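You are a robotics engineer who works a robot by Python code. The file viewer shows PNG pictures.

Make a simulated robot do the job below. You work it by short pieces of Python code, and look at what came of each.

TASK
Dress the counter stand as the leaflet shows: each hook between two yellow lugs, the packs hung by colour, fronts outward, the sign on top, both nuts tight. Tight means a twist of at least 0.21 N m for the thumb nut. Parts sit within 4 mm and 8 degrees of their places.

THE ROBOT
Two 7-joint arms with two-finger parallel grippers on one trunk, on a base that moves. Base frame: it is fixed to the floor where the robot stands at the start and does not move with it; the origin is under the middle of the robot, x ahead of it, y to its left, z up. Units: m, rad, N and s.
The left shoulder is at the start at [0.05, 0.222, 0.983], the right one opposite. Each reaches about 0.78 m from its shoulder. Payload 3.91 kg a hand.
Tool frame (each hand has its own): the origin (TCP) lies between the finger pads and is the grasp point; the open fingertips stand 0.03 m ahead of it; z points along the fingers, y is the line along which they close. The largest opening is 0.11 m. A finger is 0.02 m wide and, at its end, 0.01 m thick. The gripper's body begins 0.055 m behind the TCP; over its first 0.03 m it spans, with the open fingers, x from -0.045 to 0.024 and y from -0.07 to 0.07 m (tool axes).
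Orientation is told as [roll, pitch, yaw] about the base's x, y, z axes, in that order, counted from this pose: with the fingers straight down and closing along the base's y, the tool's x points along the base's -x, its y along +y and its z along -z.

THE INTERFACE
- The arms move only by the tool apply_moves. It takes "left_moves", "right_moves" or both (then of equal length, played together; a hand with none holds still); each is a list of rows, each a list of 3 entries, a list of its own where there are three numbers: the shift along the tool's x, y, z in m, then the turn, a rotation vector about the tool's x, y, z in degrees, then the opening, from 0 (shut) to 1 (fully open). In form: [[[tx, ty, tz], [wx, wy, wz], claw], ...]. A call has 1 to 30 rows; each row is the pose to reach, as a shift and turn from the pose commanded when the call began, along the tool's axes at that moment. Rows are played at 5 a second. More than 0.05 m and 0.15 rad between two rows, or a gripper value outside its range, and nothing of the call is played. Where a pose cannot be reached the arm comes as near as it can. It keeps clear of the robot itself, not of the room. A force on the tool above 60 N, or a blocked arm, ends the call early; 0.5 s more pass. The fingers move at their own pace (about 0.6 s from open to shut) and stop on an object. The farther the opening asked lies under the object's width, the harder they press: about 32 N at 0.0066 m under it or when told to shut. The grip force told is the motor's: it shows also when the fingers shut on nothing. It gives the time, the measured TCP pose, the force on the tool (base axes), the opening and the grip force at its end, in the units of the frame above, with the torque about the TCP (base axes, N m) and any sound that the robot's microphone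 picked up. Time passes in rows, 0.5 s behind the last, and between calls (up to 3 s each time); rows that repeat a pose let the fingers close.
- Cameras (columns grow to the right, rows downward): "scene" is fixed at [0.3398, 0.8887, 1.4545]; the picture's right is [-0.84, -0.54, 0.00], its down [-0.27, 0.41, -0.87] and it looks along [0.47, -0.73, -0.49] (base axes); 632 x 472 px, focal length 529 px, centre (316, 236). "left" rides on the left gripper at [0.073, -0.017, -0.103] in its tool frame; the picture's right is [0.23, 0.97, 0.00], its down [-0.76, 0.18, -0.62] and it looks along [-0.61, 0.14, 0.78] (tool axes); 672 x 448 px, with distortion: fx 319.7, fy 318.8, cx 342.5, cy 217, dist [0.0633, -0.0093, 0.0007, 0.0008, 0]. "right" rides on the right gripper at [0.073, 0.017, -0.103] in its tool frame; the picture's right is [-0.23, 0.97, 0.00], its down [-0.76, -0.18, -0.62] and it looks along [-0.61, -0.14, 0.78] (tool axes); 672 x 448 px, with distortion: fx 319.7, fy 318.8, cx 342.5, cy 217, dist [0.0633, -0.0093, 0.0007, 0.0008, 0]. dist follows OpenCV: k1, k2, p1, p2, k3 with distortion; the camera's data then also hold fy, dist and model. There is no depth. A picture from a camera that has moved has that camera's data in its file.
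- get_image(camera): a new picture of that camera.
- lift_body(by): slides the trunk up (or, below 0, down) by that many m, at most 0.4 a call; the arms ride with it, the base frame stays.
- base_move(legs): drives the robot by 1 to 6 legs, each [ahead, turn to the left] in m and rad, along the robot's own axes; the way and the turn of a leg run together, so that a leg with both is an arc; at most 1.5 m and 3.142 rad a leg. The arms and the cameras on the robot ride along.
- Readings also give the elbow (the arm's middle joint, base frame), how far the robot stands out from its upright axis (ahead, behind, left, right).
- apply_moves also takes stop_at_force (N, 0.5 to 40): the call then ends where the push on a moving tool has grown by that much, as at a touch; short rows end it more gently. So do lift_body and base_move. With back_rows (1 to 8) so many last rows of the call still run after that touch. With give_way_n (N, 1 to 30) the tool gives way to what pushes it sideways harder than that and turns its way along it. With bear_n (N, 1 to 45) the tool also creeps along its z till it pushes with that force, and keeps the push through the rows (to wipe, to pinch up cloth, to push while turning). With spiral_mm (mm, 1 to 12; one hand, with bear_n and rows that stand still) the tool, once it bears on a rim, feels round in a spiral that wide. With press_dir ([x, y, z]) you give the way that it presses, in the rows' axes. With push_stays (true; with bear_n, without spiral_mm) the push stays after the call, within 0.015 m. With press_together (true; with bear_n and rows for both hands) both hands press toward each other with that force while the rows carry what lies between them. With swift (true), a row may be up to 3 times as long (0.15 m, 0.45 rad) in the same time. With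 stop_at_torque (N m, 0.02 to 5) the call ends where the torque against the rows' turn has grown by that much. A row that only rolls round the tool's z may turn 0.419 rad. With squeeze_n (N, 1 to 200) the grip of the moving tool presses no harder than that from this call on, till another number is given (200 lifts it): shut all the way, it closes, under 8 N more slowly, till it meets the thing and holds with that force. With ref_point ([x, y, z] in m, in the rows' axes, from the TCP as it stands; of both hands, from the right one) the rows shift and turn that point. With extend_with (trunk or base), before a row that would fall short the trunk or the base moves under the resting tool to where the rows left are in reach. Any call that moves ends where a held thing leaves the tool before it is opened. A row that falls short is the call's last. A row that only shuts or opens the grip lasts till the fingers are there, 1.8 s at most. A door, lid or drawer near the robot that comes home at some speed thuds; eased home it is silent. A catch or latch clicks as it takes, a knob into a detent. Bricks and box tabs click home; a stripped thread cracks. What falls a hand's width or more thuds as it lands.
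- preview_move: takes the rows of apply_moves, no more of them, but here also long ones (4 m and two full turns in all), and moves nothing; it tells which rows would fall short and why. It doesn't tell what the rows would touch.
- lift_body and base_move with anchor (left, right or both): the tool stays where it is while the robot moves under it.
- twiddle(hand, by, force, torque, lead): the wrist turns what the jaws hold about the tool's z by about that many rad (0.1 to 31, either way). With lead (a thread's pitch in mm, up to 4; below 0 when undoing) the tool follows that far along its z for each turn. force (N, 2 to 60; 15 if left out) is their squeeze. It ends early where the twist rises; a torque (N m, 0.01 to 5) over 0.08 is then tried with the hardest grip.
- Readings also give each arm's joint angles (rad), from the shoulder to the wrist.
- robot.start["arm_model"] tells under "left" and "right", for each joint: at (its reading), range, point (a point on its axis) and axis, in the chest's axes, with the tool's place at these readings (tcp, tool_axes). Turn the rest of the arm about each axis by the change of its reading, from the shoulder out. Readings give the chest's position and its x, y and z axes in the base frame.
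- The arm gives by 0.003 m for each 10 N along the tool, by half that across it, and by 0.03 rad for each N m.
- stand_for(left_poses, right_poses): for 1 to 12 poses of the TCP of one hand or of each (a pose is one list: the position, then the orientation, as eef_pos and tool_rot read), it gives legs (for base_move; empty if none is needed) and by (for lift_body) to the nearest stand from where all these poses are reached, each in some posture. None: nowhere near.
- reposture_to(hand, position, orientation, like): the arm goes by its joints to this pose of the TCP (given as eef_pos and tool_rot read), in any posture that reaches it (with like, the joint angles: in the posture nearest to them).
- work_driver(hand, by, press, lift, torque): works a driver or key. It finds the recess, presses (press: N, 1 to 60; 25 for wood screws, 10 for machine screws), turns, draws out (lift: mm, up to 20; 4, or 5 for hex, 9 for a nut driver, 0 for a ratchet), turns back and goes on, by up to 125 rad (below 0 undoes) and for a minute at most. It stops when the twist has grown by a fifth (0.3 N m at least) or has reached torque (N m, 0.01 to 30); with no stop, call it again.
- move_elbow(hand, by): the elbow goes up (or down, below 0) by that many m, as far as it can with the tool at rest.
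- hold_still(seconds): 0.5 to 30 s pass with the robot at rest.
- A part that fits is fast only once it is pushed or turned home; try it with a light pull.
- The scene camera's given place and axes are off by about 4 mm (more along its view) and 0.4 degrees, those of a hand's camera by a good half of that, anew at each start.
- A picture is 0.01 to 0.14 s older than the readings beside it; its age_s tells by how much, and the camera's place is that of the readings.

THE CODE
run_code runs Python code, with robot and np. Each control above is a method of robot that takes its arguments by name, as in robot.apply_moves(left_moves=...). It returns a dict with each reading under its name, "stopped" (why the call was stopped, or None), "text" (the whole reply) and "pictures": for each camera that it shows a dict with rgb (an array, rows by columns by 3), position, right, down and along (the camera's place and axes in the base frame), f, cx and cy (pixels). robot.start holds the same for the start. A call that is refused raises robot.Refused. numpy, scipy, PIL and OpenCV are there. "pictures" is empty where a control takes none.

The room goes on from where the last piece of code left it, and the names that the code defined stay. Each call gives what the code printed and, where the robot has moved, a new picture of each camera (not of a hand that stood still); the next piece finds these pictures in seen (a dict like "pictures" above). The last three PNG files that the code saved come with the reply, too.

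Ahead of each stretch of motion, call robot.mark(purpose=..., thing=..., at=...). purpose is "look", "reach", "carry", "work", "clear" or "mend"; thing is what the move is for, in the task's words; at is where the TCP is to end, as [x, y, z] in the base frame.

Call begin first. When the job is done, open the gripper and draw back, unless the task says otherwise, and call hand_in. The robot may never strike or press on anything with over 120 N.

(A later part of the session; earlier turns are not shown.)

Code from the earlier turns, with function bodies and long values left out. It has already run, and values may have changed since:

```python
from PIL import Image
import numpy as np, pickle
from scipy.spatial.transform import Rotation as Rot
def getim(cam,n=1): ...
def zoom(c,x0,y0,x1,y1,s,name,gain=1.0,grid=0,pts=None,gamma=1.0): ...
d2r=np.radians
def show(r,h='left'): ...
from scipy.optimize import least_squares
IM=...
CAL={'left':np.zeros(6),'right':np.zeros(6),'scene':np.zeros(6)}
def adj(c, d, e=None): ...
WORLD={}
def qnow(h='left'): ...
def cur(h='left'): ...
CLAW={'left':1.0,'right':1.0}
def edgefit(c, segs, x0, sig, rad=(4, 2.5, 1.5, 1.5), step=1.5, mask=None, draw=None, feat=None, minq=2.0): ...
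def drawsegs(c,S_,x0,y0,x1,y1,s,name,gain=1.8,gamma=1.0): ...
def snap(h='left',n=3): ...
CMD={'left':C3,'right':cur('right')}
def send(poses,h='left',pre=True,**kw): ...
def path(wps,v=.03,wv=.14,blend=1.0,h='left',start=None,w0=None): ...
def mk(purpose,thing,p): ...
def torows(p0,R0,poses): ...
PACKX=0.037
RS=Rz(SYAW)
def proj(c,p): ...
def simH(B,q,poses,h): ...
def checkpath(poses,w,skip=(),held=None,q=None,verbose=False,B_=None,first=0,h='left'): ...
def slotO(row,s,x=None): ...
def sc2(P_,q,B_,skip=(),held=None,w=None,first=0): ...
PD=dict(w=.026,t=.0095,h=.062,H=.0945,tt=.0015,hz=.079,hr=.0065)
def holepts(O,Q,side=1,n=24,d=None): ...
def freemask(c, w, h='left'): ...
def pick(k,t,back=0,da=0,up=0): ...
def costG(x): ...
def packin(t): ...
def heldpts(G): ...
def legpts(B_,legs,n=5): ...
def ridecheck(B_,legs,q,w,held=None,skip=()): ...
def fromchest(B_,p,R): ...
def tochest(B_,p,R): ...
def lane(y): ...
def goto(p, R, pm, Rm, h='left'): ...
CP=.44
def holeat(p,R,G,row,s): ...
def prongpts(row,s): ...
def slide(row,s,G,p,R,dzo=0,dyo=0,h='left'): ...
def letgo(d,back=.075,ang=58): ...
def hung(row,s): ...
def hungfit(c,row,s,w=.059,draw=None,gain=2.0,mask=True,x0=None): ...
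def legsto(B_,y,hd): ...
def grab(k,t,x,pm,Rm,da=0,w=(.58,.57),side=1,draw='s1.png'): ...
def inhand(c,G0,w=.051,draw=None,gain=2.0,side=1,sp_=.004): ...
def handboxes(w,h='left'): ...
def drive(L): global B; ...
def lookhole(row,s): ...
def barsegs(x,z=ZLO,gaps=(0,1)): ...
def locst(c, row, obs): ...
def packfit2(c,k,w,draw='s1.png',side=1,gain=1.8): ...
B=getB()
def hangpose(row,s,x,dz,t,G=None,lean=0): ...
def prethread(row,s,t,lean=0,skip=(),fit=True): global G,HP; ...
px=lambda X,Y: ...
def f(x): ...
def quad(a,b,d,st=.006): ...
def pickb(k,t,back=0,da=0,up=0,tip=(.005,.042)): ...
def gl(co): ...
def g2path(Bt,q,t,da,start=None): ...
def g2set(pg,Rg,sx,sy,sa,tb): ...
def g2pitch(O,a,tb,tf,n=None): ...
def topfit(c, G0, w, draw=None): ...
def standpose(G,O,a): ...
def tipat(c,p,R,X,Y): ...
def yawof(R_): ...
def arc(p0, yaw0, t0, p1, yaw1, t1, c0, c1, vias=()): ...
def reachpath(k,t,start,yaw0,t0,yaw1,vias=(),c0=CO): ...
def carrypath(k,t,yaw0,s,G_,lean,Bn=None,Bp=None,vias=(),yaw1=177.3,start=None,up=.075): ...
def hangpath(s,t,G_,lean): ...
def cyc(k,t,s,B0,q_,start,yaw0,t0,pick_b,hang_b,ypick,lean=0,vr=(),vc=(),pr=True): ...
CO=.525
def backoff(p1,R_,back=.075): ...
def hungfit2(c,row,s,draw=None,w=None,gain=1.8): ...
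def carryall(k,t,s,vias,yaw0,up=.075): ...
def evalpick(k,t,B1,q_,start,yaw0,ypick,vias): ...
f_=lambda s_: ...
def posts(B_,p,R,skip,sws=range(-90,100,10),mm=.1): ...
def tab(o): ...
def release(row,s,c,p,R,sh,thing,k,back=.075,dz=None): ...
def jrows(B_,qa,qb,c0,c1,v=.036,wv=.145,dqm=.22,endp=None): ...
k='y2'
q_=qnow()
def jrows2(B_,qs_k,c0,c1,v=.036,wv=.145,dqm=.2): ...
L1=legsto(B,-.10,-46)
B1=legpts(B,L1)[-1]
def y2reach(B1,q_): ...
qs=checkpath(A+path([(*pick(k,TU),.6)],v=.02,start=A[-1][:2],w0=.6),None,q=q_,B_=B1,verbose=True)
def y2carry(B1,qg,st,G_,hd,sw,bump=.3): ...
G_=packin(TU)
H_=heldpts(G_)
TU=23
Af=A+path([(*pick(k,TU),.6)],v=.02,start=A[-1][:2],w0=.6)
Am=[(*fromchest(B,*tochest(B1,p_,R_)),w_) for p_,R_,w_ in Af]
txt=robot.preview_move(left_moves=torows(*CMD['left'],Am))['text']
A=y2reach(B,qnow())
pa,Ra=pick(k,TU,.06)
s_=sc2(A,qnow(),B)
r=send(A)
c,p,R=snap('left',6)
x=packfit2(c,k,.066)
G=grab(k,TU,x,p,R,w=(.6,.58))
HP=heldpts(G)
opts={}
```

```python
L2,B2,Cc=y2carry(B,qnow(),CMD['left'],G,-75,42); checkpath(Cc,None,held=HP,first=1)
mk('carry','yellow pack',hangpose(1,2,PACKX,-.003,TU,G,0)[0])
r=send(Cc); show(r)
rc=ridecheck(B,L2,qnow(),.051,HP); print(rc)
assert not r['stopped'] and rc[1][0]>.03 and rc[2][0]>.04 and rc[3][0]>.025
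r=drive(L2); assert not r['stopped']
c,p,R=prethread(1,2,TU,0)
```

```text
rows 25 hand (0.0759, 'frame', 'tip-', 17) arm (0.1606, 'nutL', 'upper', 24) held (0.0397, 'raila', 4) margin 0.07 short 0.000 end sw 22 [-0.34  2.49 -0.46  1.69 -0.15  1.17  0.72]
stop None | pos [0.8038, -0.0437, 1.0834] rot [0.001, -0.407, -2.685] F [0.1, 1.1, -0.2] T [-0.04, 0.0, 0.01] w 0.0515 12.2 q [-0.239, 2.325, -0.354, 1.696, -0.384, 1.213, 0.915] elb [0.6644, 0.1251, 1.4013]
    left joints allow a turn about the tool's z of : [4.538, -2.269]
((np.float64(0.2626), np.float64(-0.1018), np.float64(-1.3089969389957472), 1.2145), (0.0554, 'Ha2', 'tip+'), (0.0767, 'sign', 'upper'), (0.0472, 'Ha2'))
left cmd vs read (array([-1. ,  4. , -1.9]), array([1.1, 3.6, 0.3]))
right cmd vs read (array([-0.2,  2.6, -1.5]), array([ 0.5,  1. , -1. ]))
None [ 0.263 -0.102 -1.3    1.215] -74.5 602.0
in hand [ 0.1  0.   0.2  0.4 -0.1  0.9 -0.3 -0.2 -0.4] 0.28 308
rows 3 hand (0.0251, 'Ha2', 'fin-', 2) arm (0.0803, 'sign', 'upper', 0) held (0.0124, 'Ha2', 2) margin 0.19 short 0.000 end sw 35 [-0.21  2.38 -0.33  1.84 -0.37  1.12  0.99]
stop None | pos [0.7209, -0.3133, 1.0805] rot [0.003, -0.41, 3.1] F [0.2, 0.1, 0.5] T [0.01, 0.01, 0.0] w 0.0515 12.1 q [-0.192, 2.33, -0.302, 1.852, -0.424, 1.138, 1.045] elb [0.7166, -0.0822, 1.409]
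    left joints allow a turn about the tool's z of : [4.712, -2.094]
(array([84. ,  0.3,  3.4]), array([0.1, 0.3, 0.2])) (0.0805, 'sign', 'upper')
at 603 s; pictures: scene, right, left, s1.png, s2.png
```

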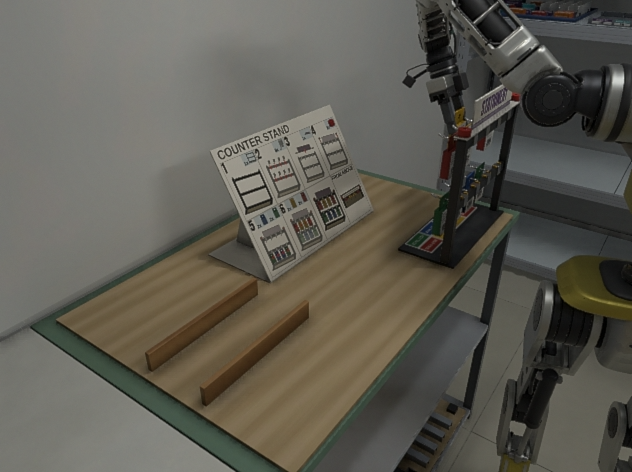

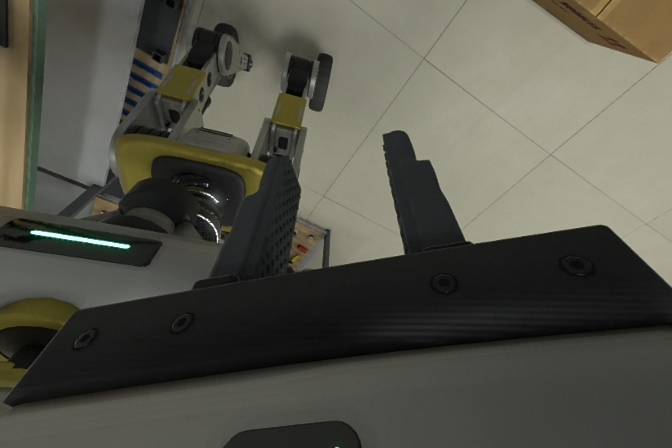

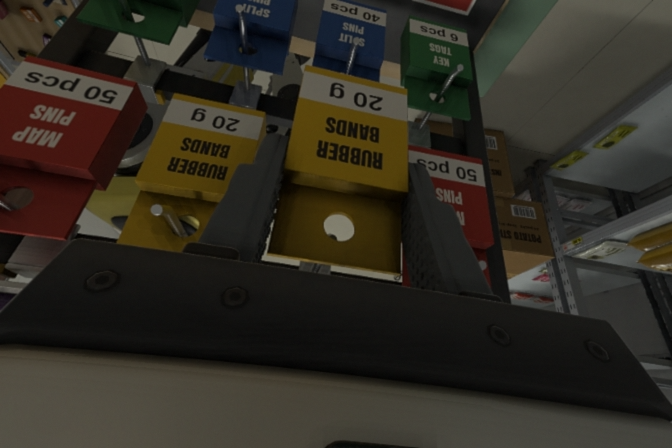

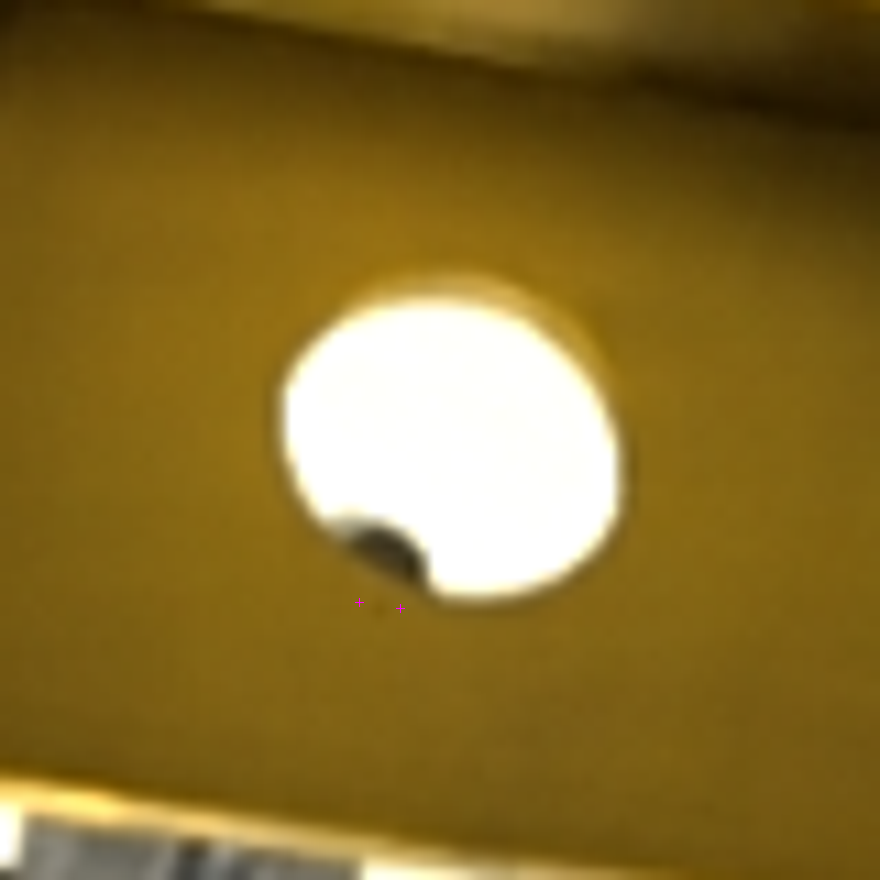

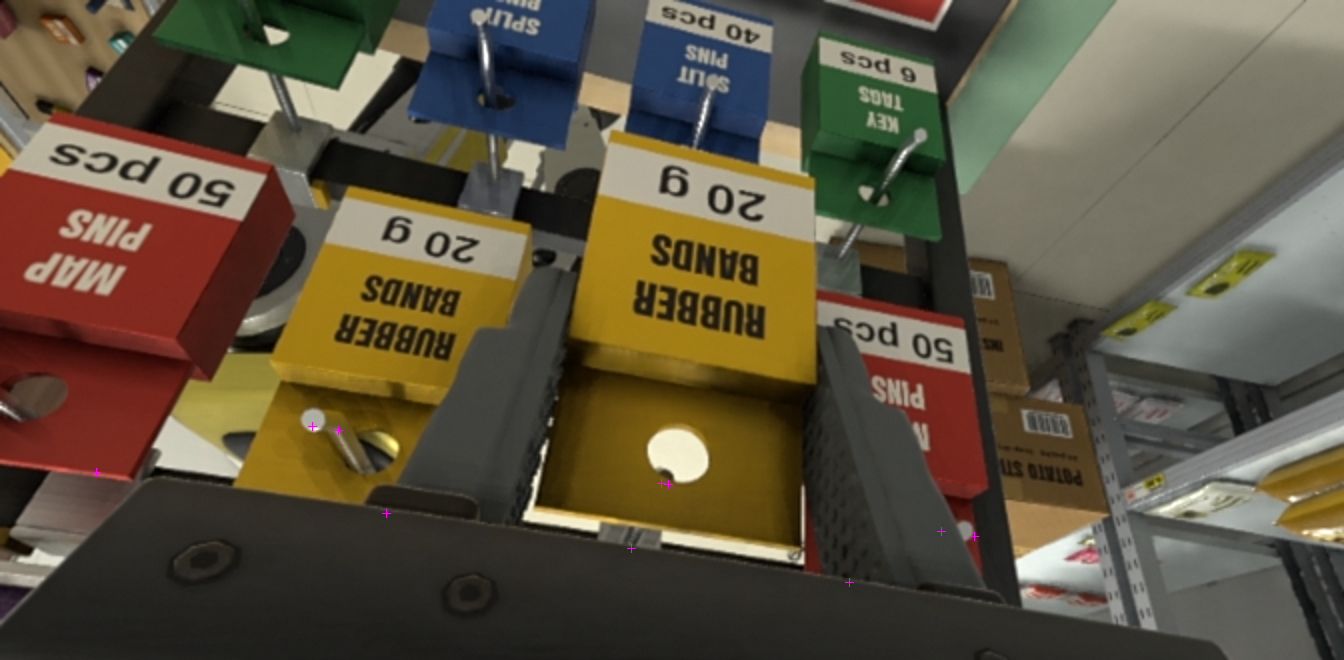

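```python
sh=locst(c,1,[(2,2,tipat(c,p,R,378,575)),(1,2,np.array([313,420])/2-.5),(3,2,np.array([964,531])/2-.5)])
assert np.abs(sh).max()<.0035
e_,_=holeat(p,R,G,1,2); e_=e_/1000
pv=[(CMD['left'][0]+RS@[x_-e_[0],sh[1]-e_[1],z_+sh[2]-e_[2]],CMD['left'][1],CP) for x_,z_ in[(.064,.0025),(PACKX,-.003)]]
txt=robot.preview_move(left_moves=torows(*CMD['left'],pv))['text']; print(txt); assert 'every row is in reach' in txt
r=slide(1,2,G,p,R,dzo=sh[2]-.0003,dyo=sh[1]); show(r)
c,p,R=lookhole(1,2)
```

```text
stand shift [-1.8  1.  -2.  -0.   0.  -0.1  0.1] sd [0.8 0.4 0.4] [-0.1  0.1 -0.   0.3  0.1 -0.5]
every row is in reach
stop None | pos [0.6757, -0.3109, 1.074] rot [0.003, -0.41, 3.099] F [0.0, 0.5, -0.4] T [0.02, -0.04, 0.01] w 0.0515 11.8 q [-0.154, 2.325, -0.26, 2.016, -0.475, 1.04, 1.185] elb [0.7176, -0.0792, 1.4116]
    left joints allow a turn about the tool's z of : [4.712, -2.094]
(array([38.9,  0.4, -3.3]), array([0. , 0.2, 0.2])) (0.0822, 'sign', 'upper')
at 605 s; pictures: scene, left, s1.png, s2.png
```

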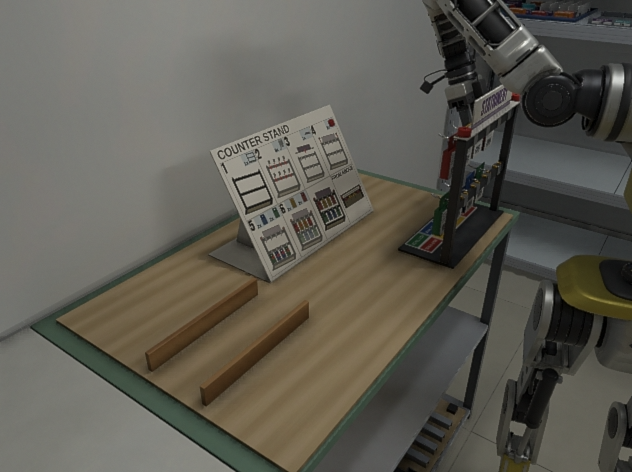

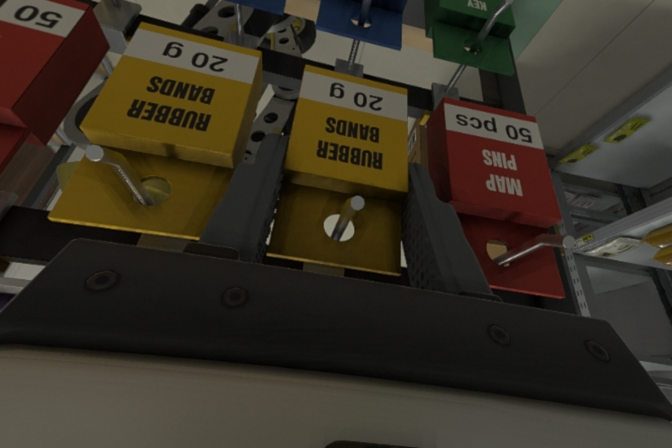

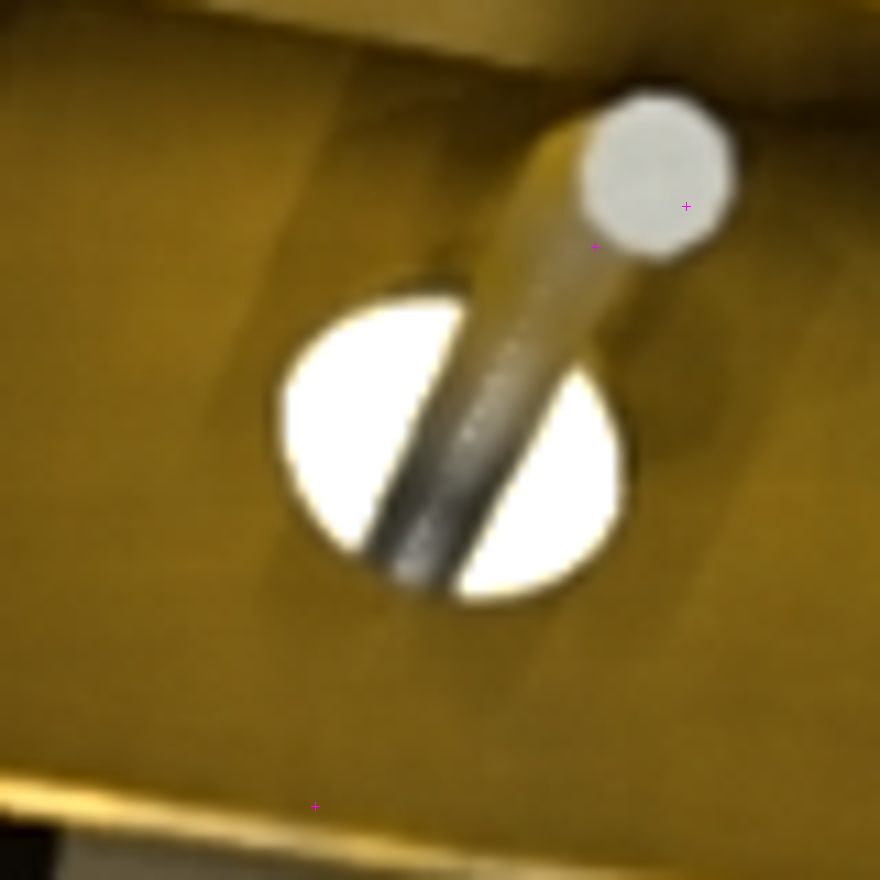

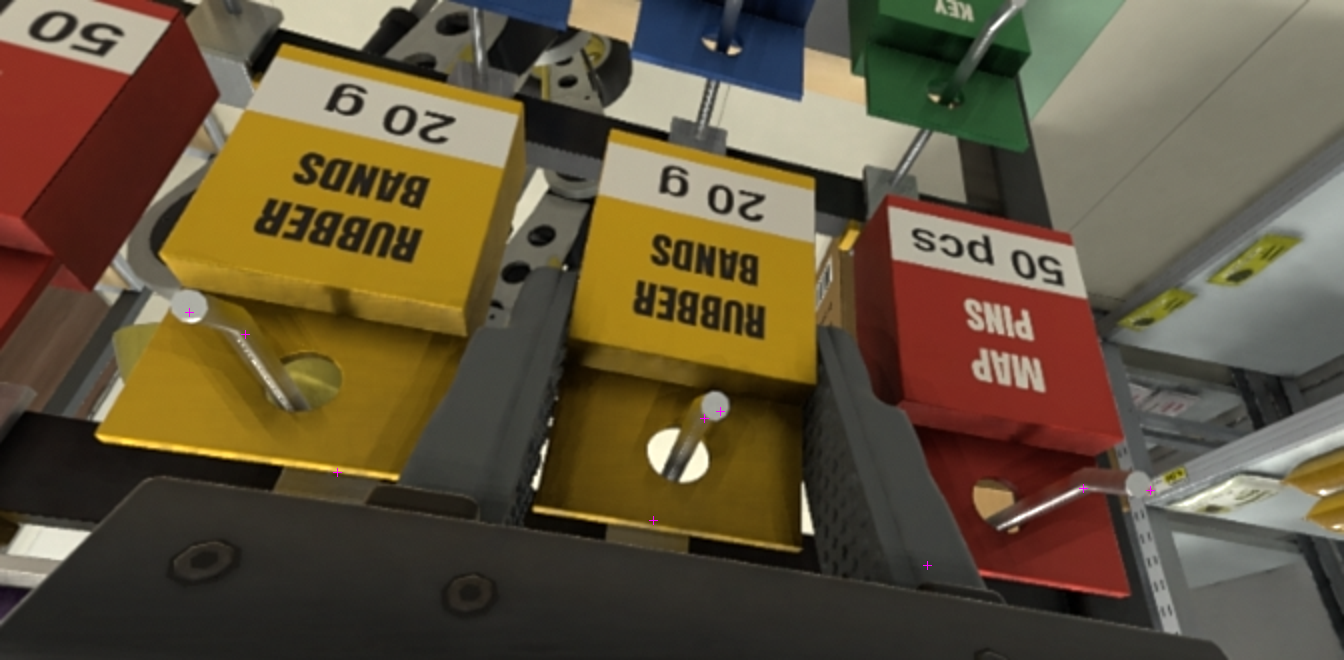

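```python
sh=locst(c,1,[(2,2,tipat(c,p,R,657,175)),(1,2,np.array([189,307])/2-.5),(3,2,np.array([1138,485])/2-.5)])
for s_i in(1,3): hungfit2(c,1,s_i,w=.049)
assert np.abs(sh).max()<.003
e_,_=holeat(p,R,G,1,2); e_=e_/1000-sh
d=np.array([np.clip(PACKX-.0005-e_[0],-.004,.002),np.clip(-e_[1],-.001,.001),np.clip(-.0038-e_[2],-.002,0)]); print(np.round(e_*1000,1),np.round(d*1000,1))
p0,R_=CMD['left']; p1=p0+RS@d; v_=RS@[1,0,.12]
P_=[(p1,R_,CP),(p1,R_,CO)]+path([(p1+v_*.03,R_,CO),(p1+v_*.065,R_,CO),(p1+RS@[.14,.025,.045],R_,1.0)],v=[.018,.03,.03],start=(p1,R_),w0=CO)
checkpath(P_,None,skip=('Py2',),verbose=True); s_=sc2(P_,qnow(),B,skip=('Py2',),first=0); assert s_['hc']>.002 and s_['ac']>.04
mk('clear','yellow pack',P_[-1][0]); r=send(P_); show(r); WORLD['Py2']=hung(1,2)
c,p,R=snap('left',8)
zoom(c,0,0,672,448,2,'s2.png',gain=1.8,pts=proj(c,np.vstack([prongpts(j,i) for i in range(4) for j in(0,1)])))
for j in(1,0):
    for s_i in range(4):
        try: hungfit2(c,j,s_i,w=.108,draw='s1.png' if (j,s_i)==(1,2) else None)
        except Exception as ex: print(j,s_i,ex)
```

```text
stand shift [-0.9  0.9 -1.3 -0.   0.1 -0.1  0.1] sd [0.5 0.4 0.3] [-0.1  0.2  0.  -0.   0.1 -0.2]
hung 1 1 mm [-0.1  0.5 -0.6] deg [ 0.8 -0.3  0.9] 0.19 331
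hung 1 3 mm [ 1.1  0.2 -0. ] deg [ 0.6 -0.4  0.1] 0.2 293
[39.8 -0.5 -2. ] [-3.3  0.5 -1.8]
0 [ 0.673 -0.312  1.073] [-0.15  2.33 -0.26  2.03 -0.48  1.03  1.19] sw41 (0.0051, 'Pr2', 'fin+') (0.0826, 'sign', 'upper') (9,)
1 [ 0.673 -0.312  1.073] [-0.15  2.33 -0.26  2.03 -0.48  1.03  1.19] sw41 (0.0004, 'Pr2', 'fin+') (0.0826, 'sign', 'upper') (9,)
2 [ 0.691 -0.313  1.075] [-0.15  2.31 -0.28  1.97 -0.49  1.07  1.15] sw42 (0.0049, 'Pr2', 'tip+') (0.0814, 'sign', 'upper') (9,)
3 [ 0.713 -0.314  1.078] [-0.16  2.29 -0.29  1.89 -0.49  1.13  1.11] sw42 (0.0191, 'Pr2', 'tip+') (0.0798, 'sign', 'upper') (9,)
4 [ 0.738 -0.313  1.084] [-0.17  2.27 -0.3   1.8  -0.49  1.19  1.06] sw43 (0.0369, 'Ha1', 'fin-') (0.0783, 'sign', 'upper') (9,)
5 [ 0.764 -0.308  1.094] [-0.16  2.25 -0.31  1.71 -0.49  1.27  1.  ] sw43 (0.0483, 'Ha1', 'tip-') (0.0775, 'sign', 'upper') (9,)
6 [ 0.789 -0.301  1.106] [-0.15  2.24 -0.33  1.61 -0.5   1.35  0.95] sw44 (0.0664, 'Ha1', 'tip-') (0.077, 'sign', 'upper') (9,)
7 [ 0.814 -0.294  1.118] [-0.16  2.22 -0.33  1.5  -0.5   1.44  0.89] sw45 (0.0912, 'Ha1', 'tip-') (0.0758, 'sign', 'upper') (9,)
rows 8 hand (0.0004, 'Pr2', 'fin+', 1) arm (0.0758, 'sign', 'upper', 7) held (9,) margin 0.24 short 0.000 end sw 45 [-0.16  2.22 -0.33  1.5  -0.5   1.44  0.89]
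Traceback (most recent call last):
  File "code249", line 8, in <module>
    checkpath(P_,None,skip=('Py2',),verbose=True); s_=sc2(P_,qnow(),B,skip=('Py2',),first=0); assert s_['hc']>.002 and s_['ac']>.04
                                                                                                     ^^^^^^^^^^^^^^^^^^^^^^^^^^^^^^
AssertionError
at 605 s; pictures: none, as the robot has not moved
```

```python
C2=.51
P_=[(p1,R_,CP),(p1,R_,C2)]+path([(p1+v_*.03,R_,C2),(p1+v_*.065,R_,C2),(p1+RS@[.14,.025,.045],R_,1.0)],v=[.018,.03,.03],start=(p1,R_),w0=C2)
off=p-CMD['left'][0]-RS@sh; print('cmd to stand offset',np.round(off*1000,1))
Pm=[(a+off,R,w_) for a,b,w_ in P_]; checkpath(Pm,None,skip=('Py2',)); s_=sc2(Pm,qnow(),B,skip=('Py2',),first=0); assert s_['hc']>.001 and s_['ac']>.04
mk('clear','yellow pack',P_[-1][0]); r=send(P_); show(r); WORLD['Py2']=hung(1,2)
c,p,R=snap('left',8)
zoom(c,0,0,672,448,2,'s2.png',gain=1.8,pts=proj(c,np.vstack([prongpts(j,i) for i in range(4) for j in(0,1)])))
for j in(1,0):
    for s_i in range(4):
        try: hungfit2(c,j,s_i,w=.108,draw='s1.png' if (j,s_i)==(1,2) else None)
        except Exception as ex: print(j,s_i,ex)
```

```text
cmd to stand offset [-1.   1.   0.2]
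rows 8 hand (0.0021, 'Pr2', 'fin+', 1) arm (0.0759, 'sign', 'upper', 7) held (9,) margin 0.24 short 0.000 end sw 45 [-0.15  2.22 -0.34  1.5  -0.5   1.44  0.9 ]
stop None | pos [0.8136, -0.2909, 1.1146] rot [0.003, -0.41, 3.1] F [-0.4, -0.3, -0.2] T [-0.03, 0.0, 0.01] w 0.1098 0.1 q [-0.155, 2.215, -0.333, 1.511, -0.503, 1.433, 0.904] elb [0.736, -0.0652, 1.3828]
    left joints allow a turn about the tool's z of : [4.189, -2.443]
hung 1 0 mm [ 5.4 -1.6  2. ] deg [-0.7  0.1 -0.2] 0.2 16
hung 1 1 mm [ 0.8  2.6 -0.3] deg [-1.9 -0.1 -1.9] 0.22 191
hung 1 2 mm [5.1 1.5 0.7] deg [-0.2  0.9  1.3] 0.35 198
hung 1 3 mm [ 1.9  0.  -0.1] deg [1.1 0.1 3.9] 0.21 148
hung 0 0 mm [ 3.5  0.9 -1.7] deg [ 0.6  0.3 -0.4] 0.22 154
hung 0 1 mm [ 1.5 -0.4 -2.3] deg [1.9 0.3 0.2] 0.25 154
hung 0 2 mm [ 0.3  0.4 -2. ] deg [-0.5  0.4  1.2] 0.26 146
hung 0 3 mm [ 2.  -0.3 -2. ] deg [-0.1  0.5  0.3] 0.27 142
at 607 s; pictures: scene, left, s2.png, s1.png
```

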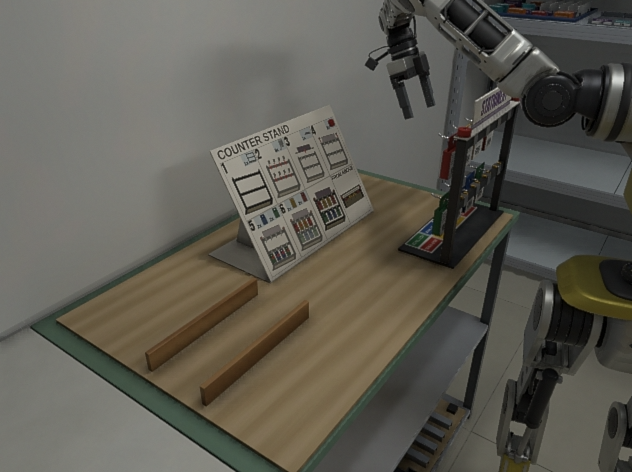

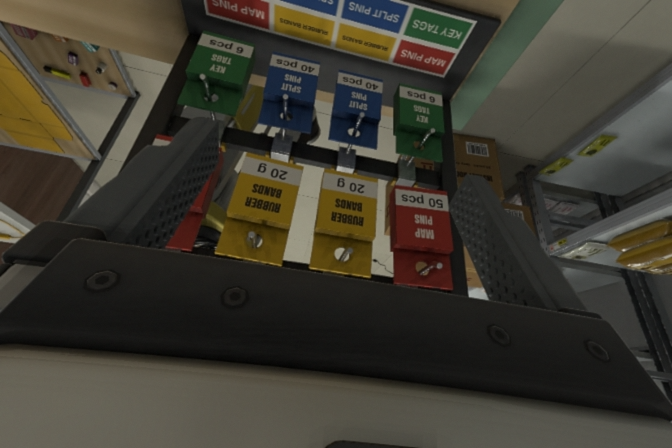

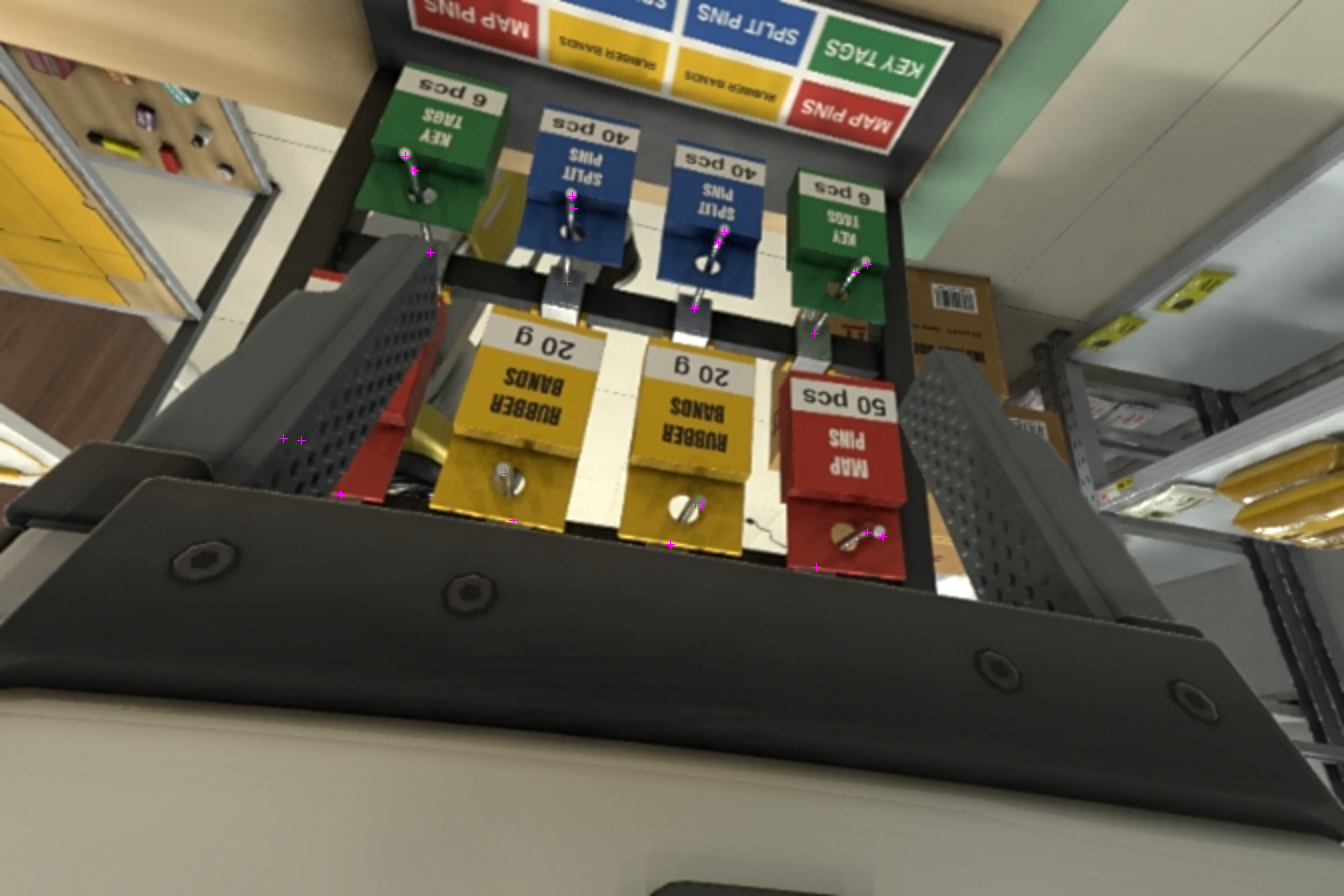

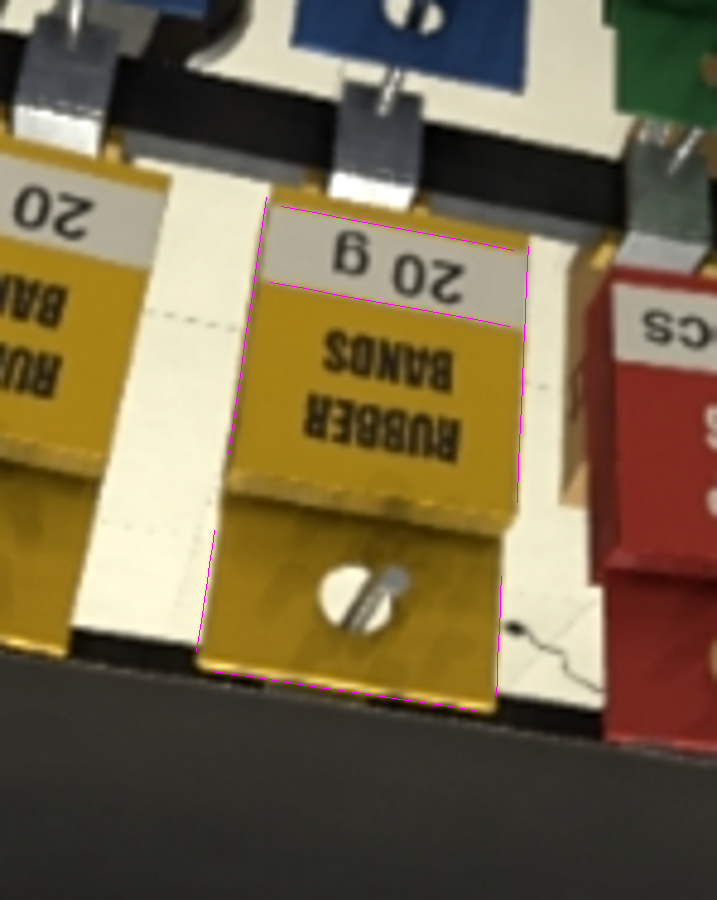

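```python
c,p,R=snap('left',16)
zoom(c,200,140,480,300,5,'s1.png',gain=2.0,grid=20)
zoom(c,170,20,460,180,5,'s2.png',gain=2.4,grid=20)
```

```text
at 607 s; pictures: s1.png, s2.png
```

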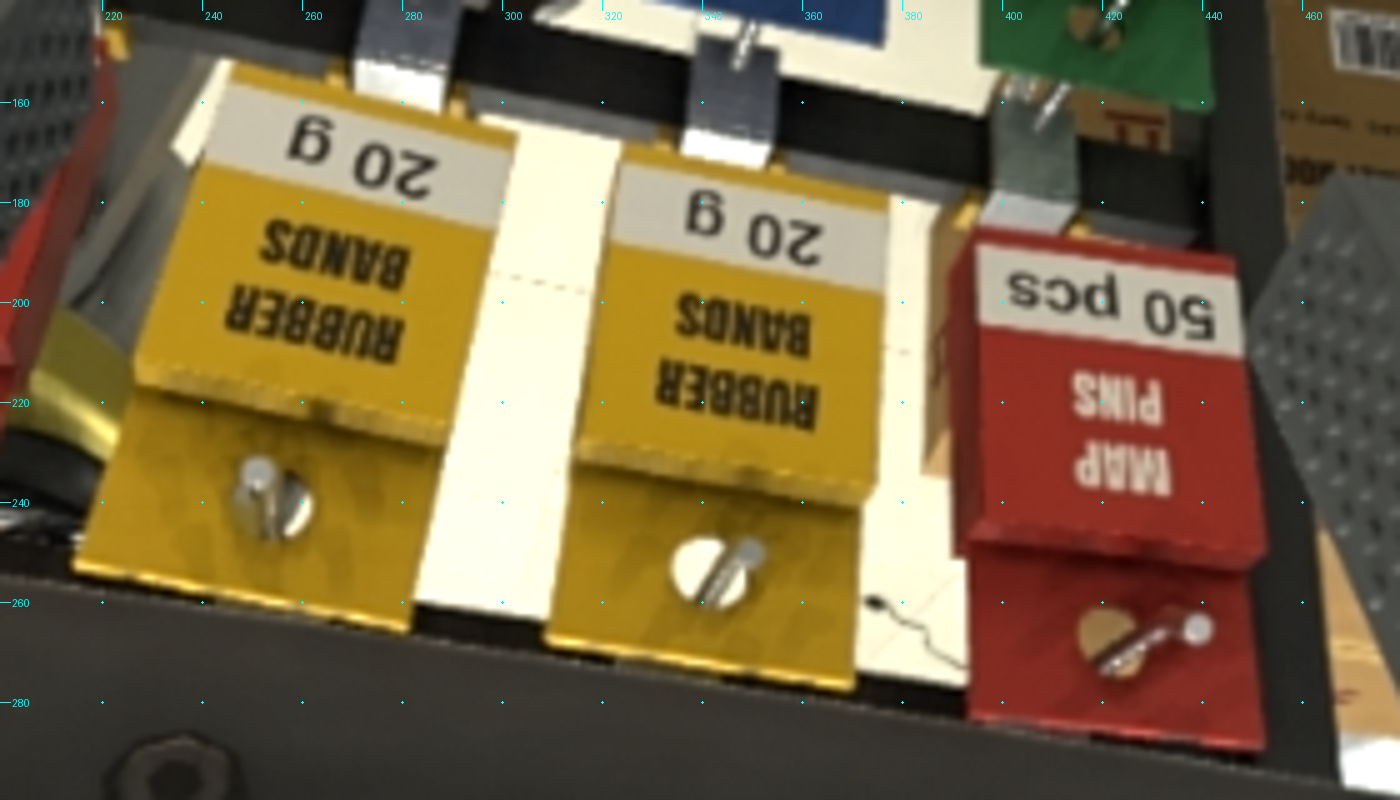

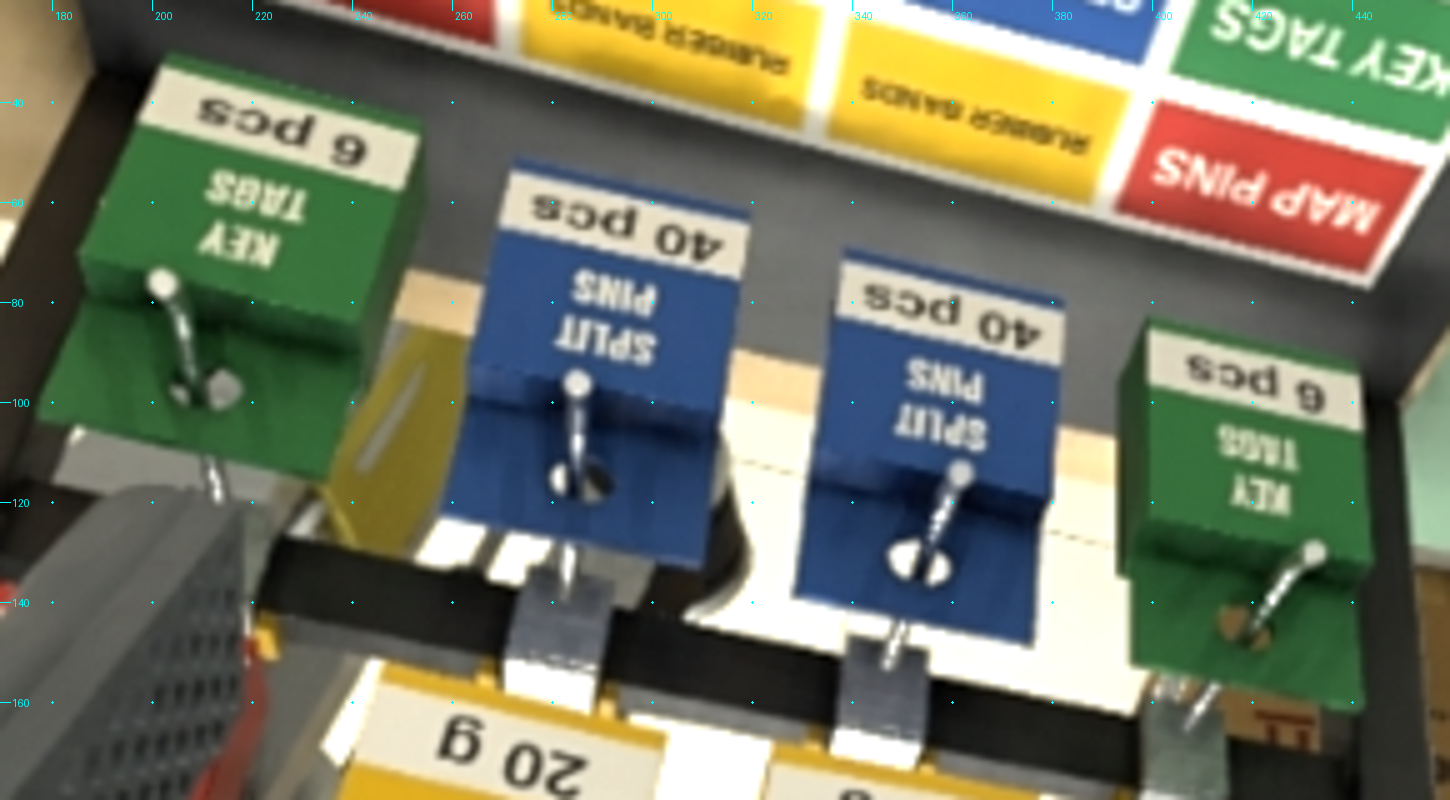

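```python
u1=lambda X,Y:np.array([200+X/5-.5,140+Y/5-.5]); u2=lambda X,Y:np.array([170+X/5-.5,20+Y/5-.5])
tips={(1,1):u1(259,472),(1,2):u1(750,553),(1,3):u1(1198,629),(0,0):u2(161,283),(0,1):u2(577,384),(0,2):u2(961,472),(0,3):u2(1314,552)}
roots={(0,1):u2(568,598),(0,2):u2(889,665),(0,3):u2(1189,724)}
def rs_(x): return np.concatenate([(proj(c,prongpts(*k_)[2]+RS@x)-u)/.3 for k_,u in tips.items()]+[(proj(c,prongpts(*k_)[0]+RS@x)-u)/1. for k_,u in roots.items()])
so=least_squares(rs_,np.zeros(3),x_scale=.001); sh=so.x; print(np.round(sh*1000,1),np.round(so.fun[:14]*.3,1),np.round(so.fun[14:],1))
def hungfit3(c,row,s,sh,w,draw=None,zs=.0004):
    O0=slotO(row,s)+[0,0,PD['hz']]+RS@sh
    def pose(x): Q=RS@Rot.from_rotvec(x[3:]).as_matrix(); return O0+RS@x[:3]-Q@[0,0,PD['hz']],Q
    def sg(x):
        O,Q=pose(x); f=lambda *v:O+Q@np.array(v); t,w_,h,H,tt=PD['t'],PD['w'],PD['h'],PD['H'],PD['tt']; d=dict(PD); d['tt']=0; hp=holepts(O,Q,1,n=12,d=d)
        return [(f(t,s_*w_,.005),f(t,s_*w_,.057),0) for s_ in(1,-1)]+[(f(t,-w_+.003,z),f(t,w_-.003,z),0) for z in(PD['b0'],PD['b1'])]+[(f(-tt,-w_+.003,H),f(-tt,w_-.003,H),0)]+[(f(0,s_*w_,h+.008),f(0,s_*w_,H-.002),0) for s_ in(1,-1)]
    res=[]; m=freemask(c,w)
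    for dx in(-.002,.001,.004):
        for dy in(-.0015,0,.0015):
            x0=np.array([dx,dy,0,0,-.005,0])
            x,info=edgefit(c,lambda x:sg(x+x0),np.zeros(6),[.01,.006,zs,.08,.01,.15],rad=(2.5,1.5,1.2),mask=m,minq=1.0)
            res.append((sum(n for j,n,m_ in info['per'] if abs(m_)<.6)-150*info['rms'],x+x0,info))
    _,x,info=max(res,key=lambda a:a[0]); O,Q=pose(x); mid=RS.T@(O+Q@[0,0,.031]-(O0-[0,0,PD['hz']-.031]))
    print('pack',row,s,'hole mm',np.round(x[:3]*1000,1),'body',np.round(mid*1000,1),'deg',np.round(np.degrees(x[3:]),1),info['rms'],info['n']); return x,sg(x)
SG=[]
for j,s_i in((1,1),(1,2),(1,3),(0,0),(0,1),(0,2),(0,3)): SG+=hungfit3(c,j,s_i,sh,.108)[1]
drawsegs(c,SG,170,20,470,300,4,'s1.png',gain=2.0)
```

```text
[ 0.1  1.  -1.7] [ 0.1  0.1 -0.  -0.   0.6 -0.1  0.1 -0.2  0.1 -0.1 -0.7  0.2 -0.2  0.2] [-0.3 -0.1 -1.1  0.1 -1.2  0.8]
pack 1 1 hole mm [0.6 1.7 1.3] body [0.7 0.1 1.4] deg [-2.  -0.1 -2. ] 0.19 183
pack 1 2 hole mm [5.  0.3 2.4] body [4.2 0.3 2.4] deg [0.1 0.9 1.3] 0.33 192
pack 1 3 hole mm [ 1.8 -1.4  1.6] body [ 1.8 -0.2  1.6] deg [ 1.4 -0.   4.4] 0.22 143
pack 0 0 hole mm [3.4 0.3 0.1] body [3.2 0.5 0.1] deg [ 0.2  0.3 -0.4] 0.23 148
pack 0 1 hole mm [ 2.  -1.4 -0. ] body [ 1.7  0.1 -0. ] deg [1.7 0.3 0.2] 0.22 150
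pack 0 2 hole mm [ 0.5 -0.7  0. ] body [ 0.1 -0.9  0. ] deg [-0.3  0.5  1.1] 0.26 144
pack 0 3 hole mm [ 2.3 -1.5 -0. ] body [ 1.8 -1.3 -0. ] deg [0.2 0.6 0.2] 0.28 141
at 607 s; pictures: s1.png
```

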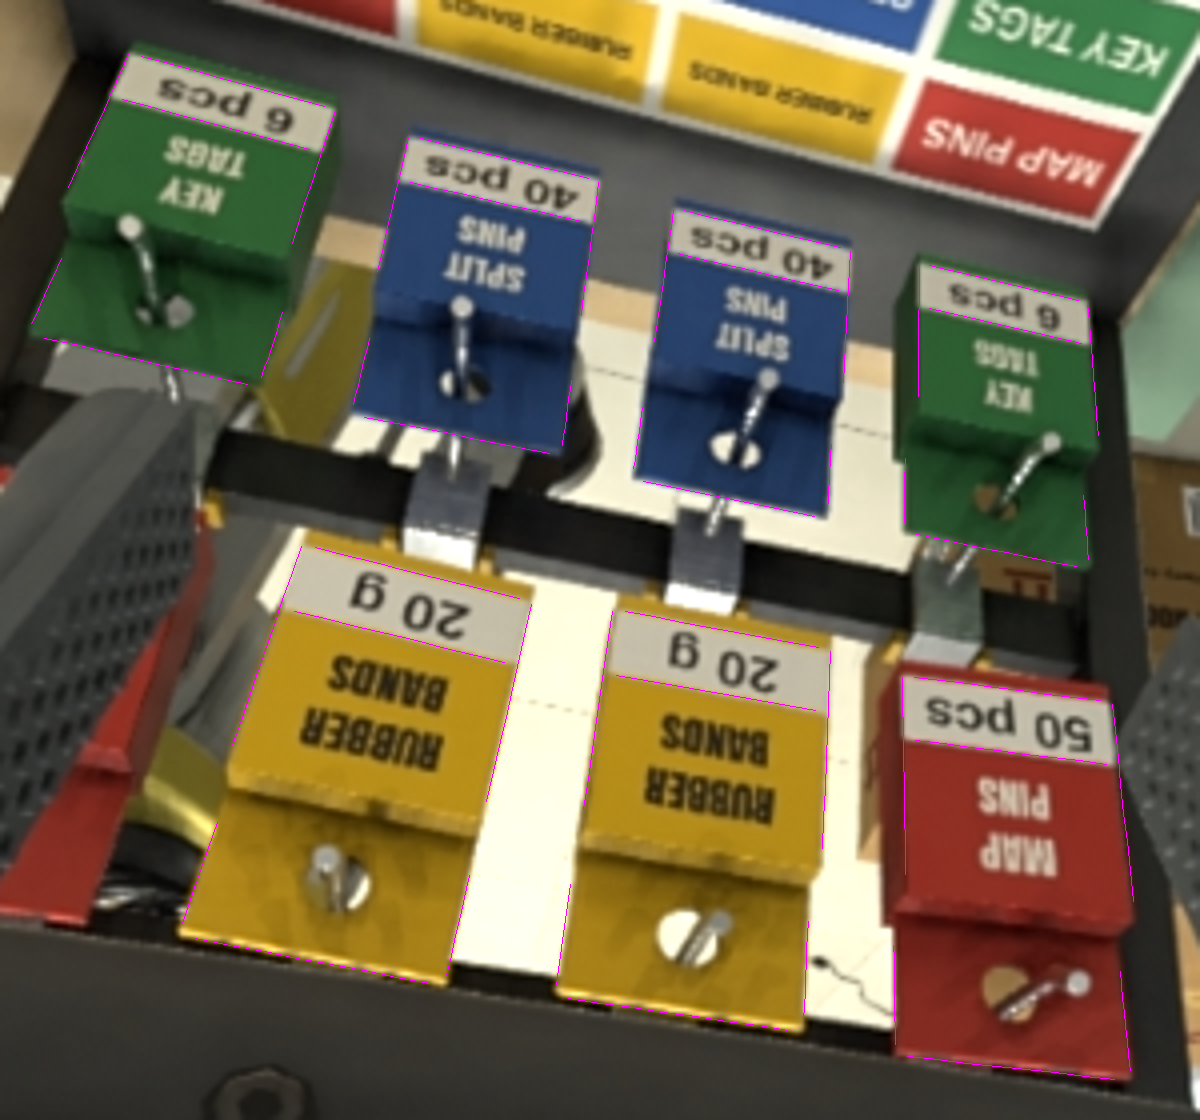

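```python
cs=adj(getim('scene',24),CAL['scene'])
def packsegs(row,s,dx=0):
    O=slotO(row,s,PACKX+dx); f=lambda *v:O+RS@np.array(v); t,w_,h,H,tt=PD['t'],PD['w'],PD['h'],PD['H'],PD['tt']
    return [(f(a,w_,0),f(a,w_,h),0) for a in(t,-t)]+[(f(-t,-w_,0),f(-t,-w_,h),0),(f(-t,-w_,0),f(-t,w_,0),0),(f(t,w_,0),f(-t,w_,0),0),(f(0,w_,h),f(0,w_,H),0)]
drawsegs(cs,sum([packsegs(j,i) for j in(0,1) for i in range(4)],[]),420,100,530,250,7,'s1.png',gain=2.0)
zoom(cs,400,70,540,280,5.5,'s2.png',gain=2.0)
print(type(IM),list(IM)[:60] if isinstance(IM,dict) else len(IM))
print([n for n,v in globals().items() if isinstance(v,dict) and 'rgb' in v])
```

```text
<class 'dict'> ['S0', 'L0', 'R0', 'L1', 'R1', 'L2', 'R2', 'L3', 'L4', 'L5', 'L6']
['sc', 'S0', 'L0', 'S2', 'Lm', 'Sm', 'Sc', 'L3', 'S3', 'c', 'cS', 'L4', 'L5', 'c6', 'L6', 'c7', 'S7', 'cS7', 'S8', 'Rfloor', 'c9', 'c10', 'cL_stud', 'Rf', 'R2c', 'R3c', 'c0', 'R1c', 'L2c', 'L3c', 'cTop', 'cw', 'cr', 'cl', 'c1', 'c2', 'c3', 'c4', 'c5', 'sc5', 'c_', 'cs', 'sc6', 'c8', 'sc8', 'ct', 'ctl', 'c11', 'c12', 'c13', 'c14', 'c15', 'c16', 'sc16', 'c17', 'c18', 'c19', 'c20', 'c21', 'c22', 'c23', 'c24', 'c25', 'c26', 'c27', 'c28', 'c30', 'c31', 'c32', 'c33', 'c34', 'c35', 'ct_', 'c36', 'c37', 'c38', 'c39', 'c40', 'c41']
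at 607 s; pictures: s1.png, s2.png
```

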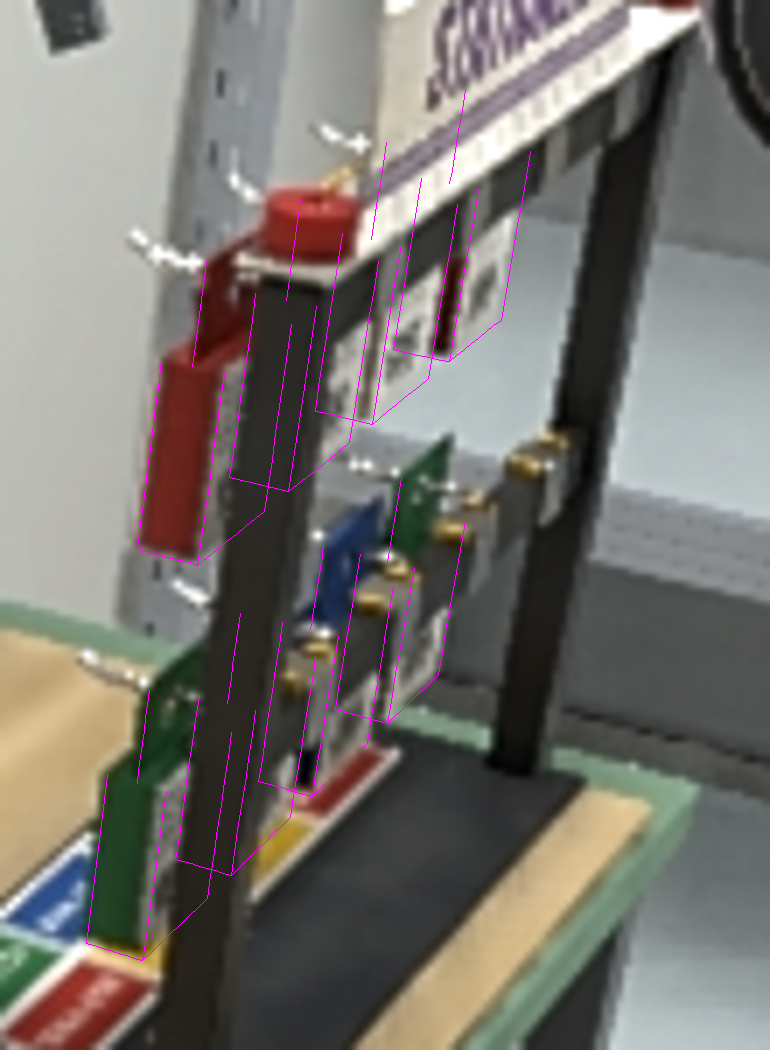

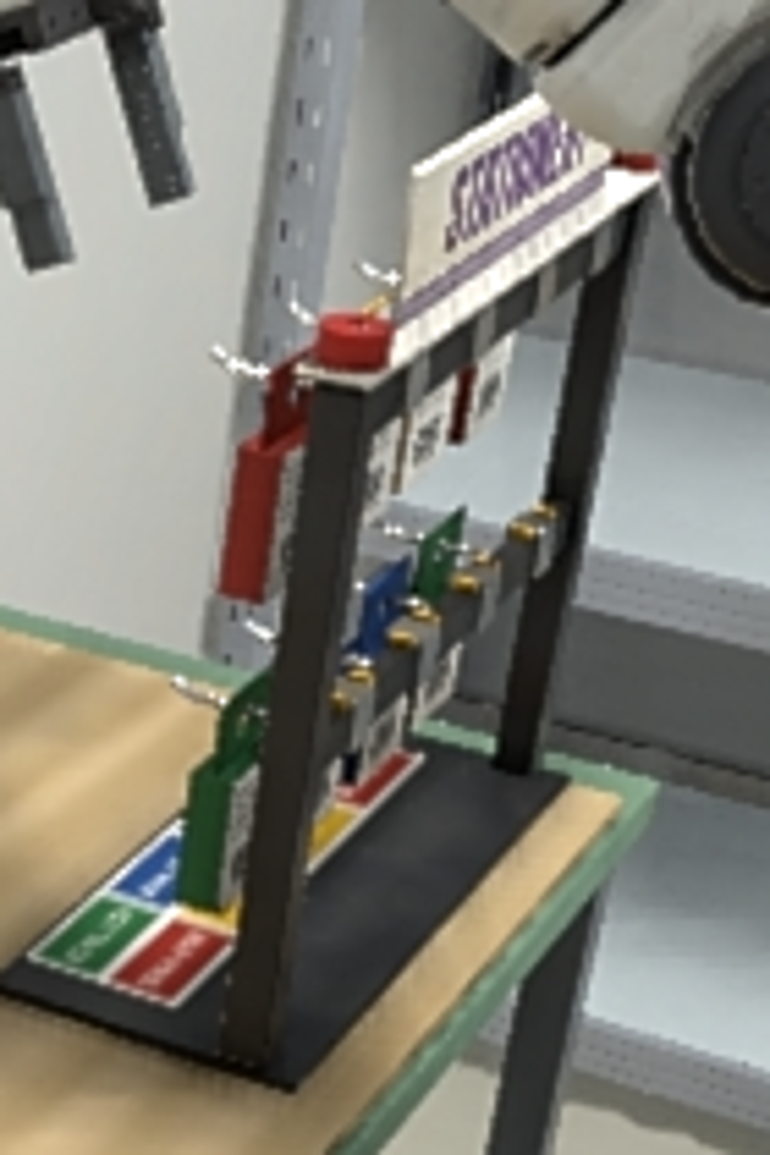

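```python
def sidefit(row,s,edges):
    def sg(x):
        O=slotO(row,s,PACKX+x[0]); f=lambda *v:O+RS@np.array(v); return [(f(a,b,z0),f(a,b,z1),0) for a,b,z0,z1 in edges]
    x,info=edgefit(cs,sg,np.zeros(1),[.02],rad=(1.5,1.2),step=.7,minq=2); print(row,s,np.round(x*1000,1),info)
t_,w_=PD['t'],PD['w']
sidefit(1,0,[(t_,w_,.005,.057),(-t_,w_,.005,.057)]); sidefit(0,0,[(t_,w_,.005,.057),(-t_,w_,.005,.057)])
sidefit(1,2,[(-t_,w_,.006,.04),(-t_,-w_,.006,.04)]); sidefit(1,3,[(-t_,w_,.006,.04)]); sidefit(1,1,[(-t_,-w_,.006,.04)])
a0=np.asarray(robot.start['pictures']['scene']['rgb'],float); a1=np.asarray(cs['rgb'],float)
im=np.vstack([a0[70:440,20:560],a1[70:440,20:560]]); Image.fromarray(np.clip(im*1.4,0,255).astype(np.uint8)).resize((972,1332),Image.BICUBIC).save('s1.png')
g0=a0.mean(2); g1=a1.mean(2); ov=np.dstack([g0/g0.mean(),g1/g1.mean(),g1/g1.mean()])*125
Image.fromarray(np.clip(ov[70:440,20:560],0,255).astype(np.uint8)).resize((1350,925),Image.BICUBIC).save('s2.png')
print(cur('left')[0],cur('right')[0],CLAW)
```

```text
1 0 [0.7] {'n': 65, 'rms': 0.26, 'per': [(0, 32, 0.21), (1, 33, -0.18)]}
0 0 [2.7] {'n': 56, 'rms': 0.27, 'per': [(0, 27, 0.22), (1, 29, -0.18)]}
1 2 [1.3] {'n': 38, 'rms': 0.15, 'per': [(0, 19, -0.11), (1, 19, 0.12)]}
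1 3 [0.3] {'n': 19, 'rms': 0.13, 'per': [(0, 19, -0.04)]}
1 1 [-0.9] {'n': 20, 'rms': 0.19, 'per': [(0, 20, -0.02)]}
[ 0.8136 -0.2909  1.1146] [ 0.1598 -0.4278  1.3273] {'left': 1.0, 'right': 0.377}
at 607 s; pictures: s1.png, s2.png
```

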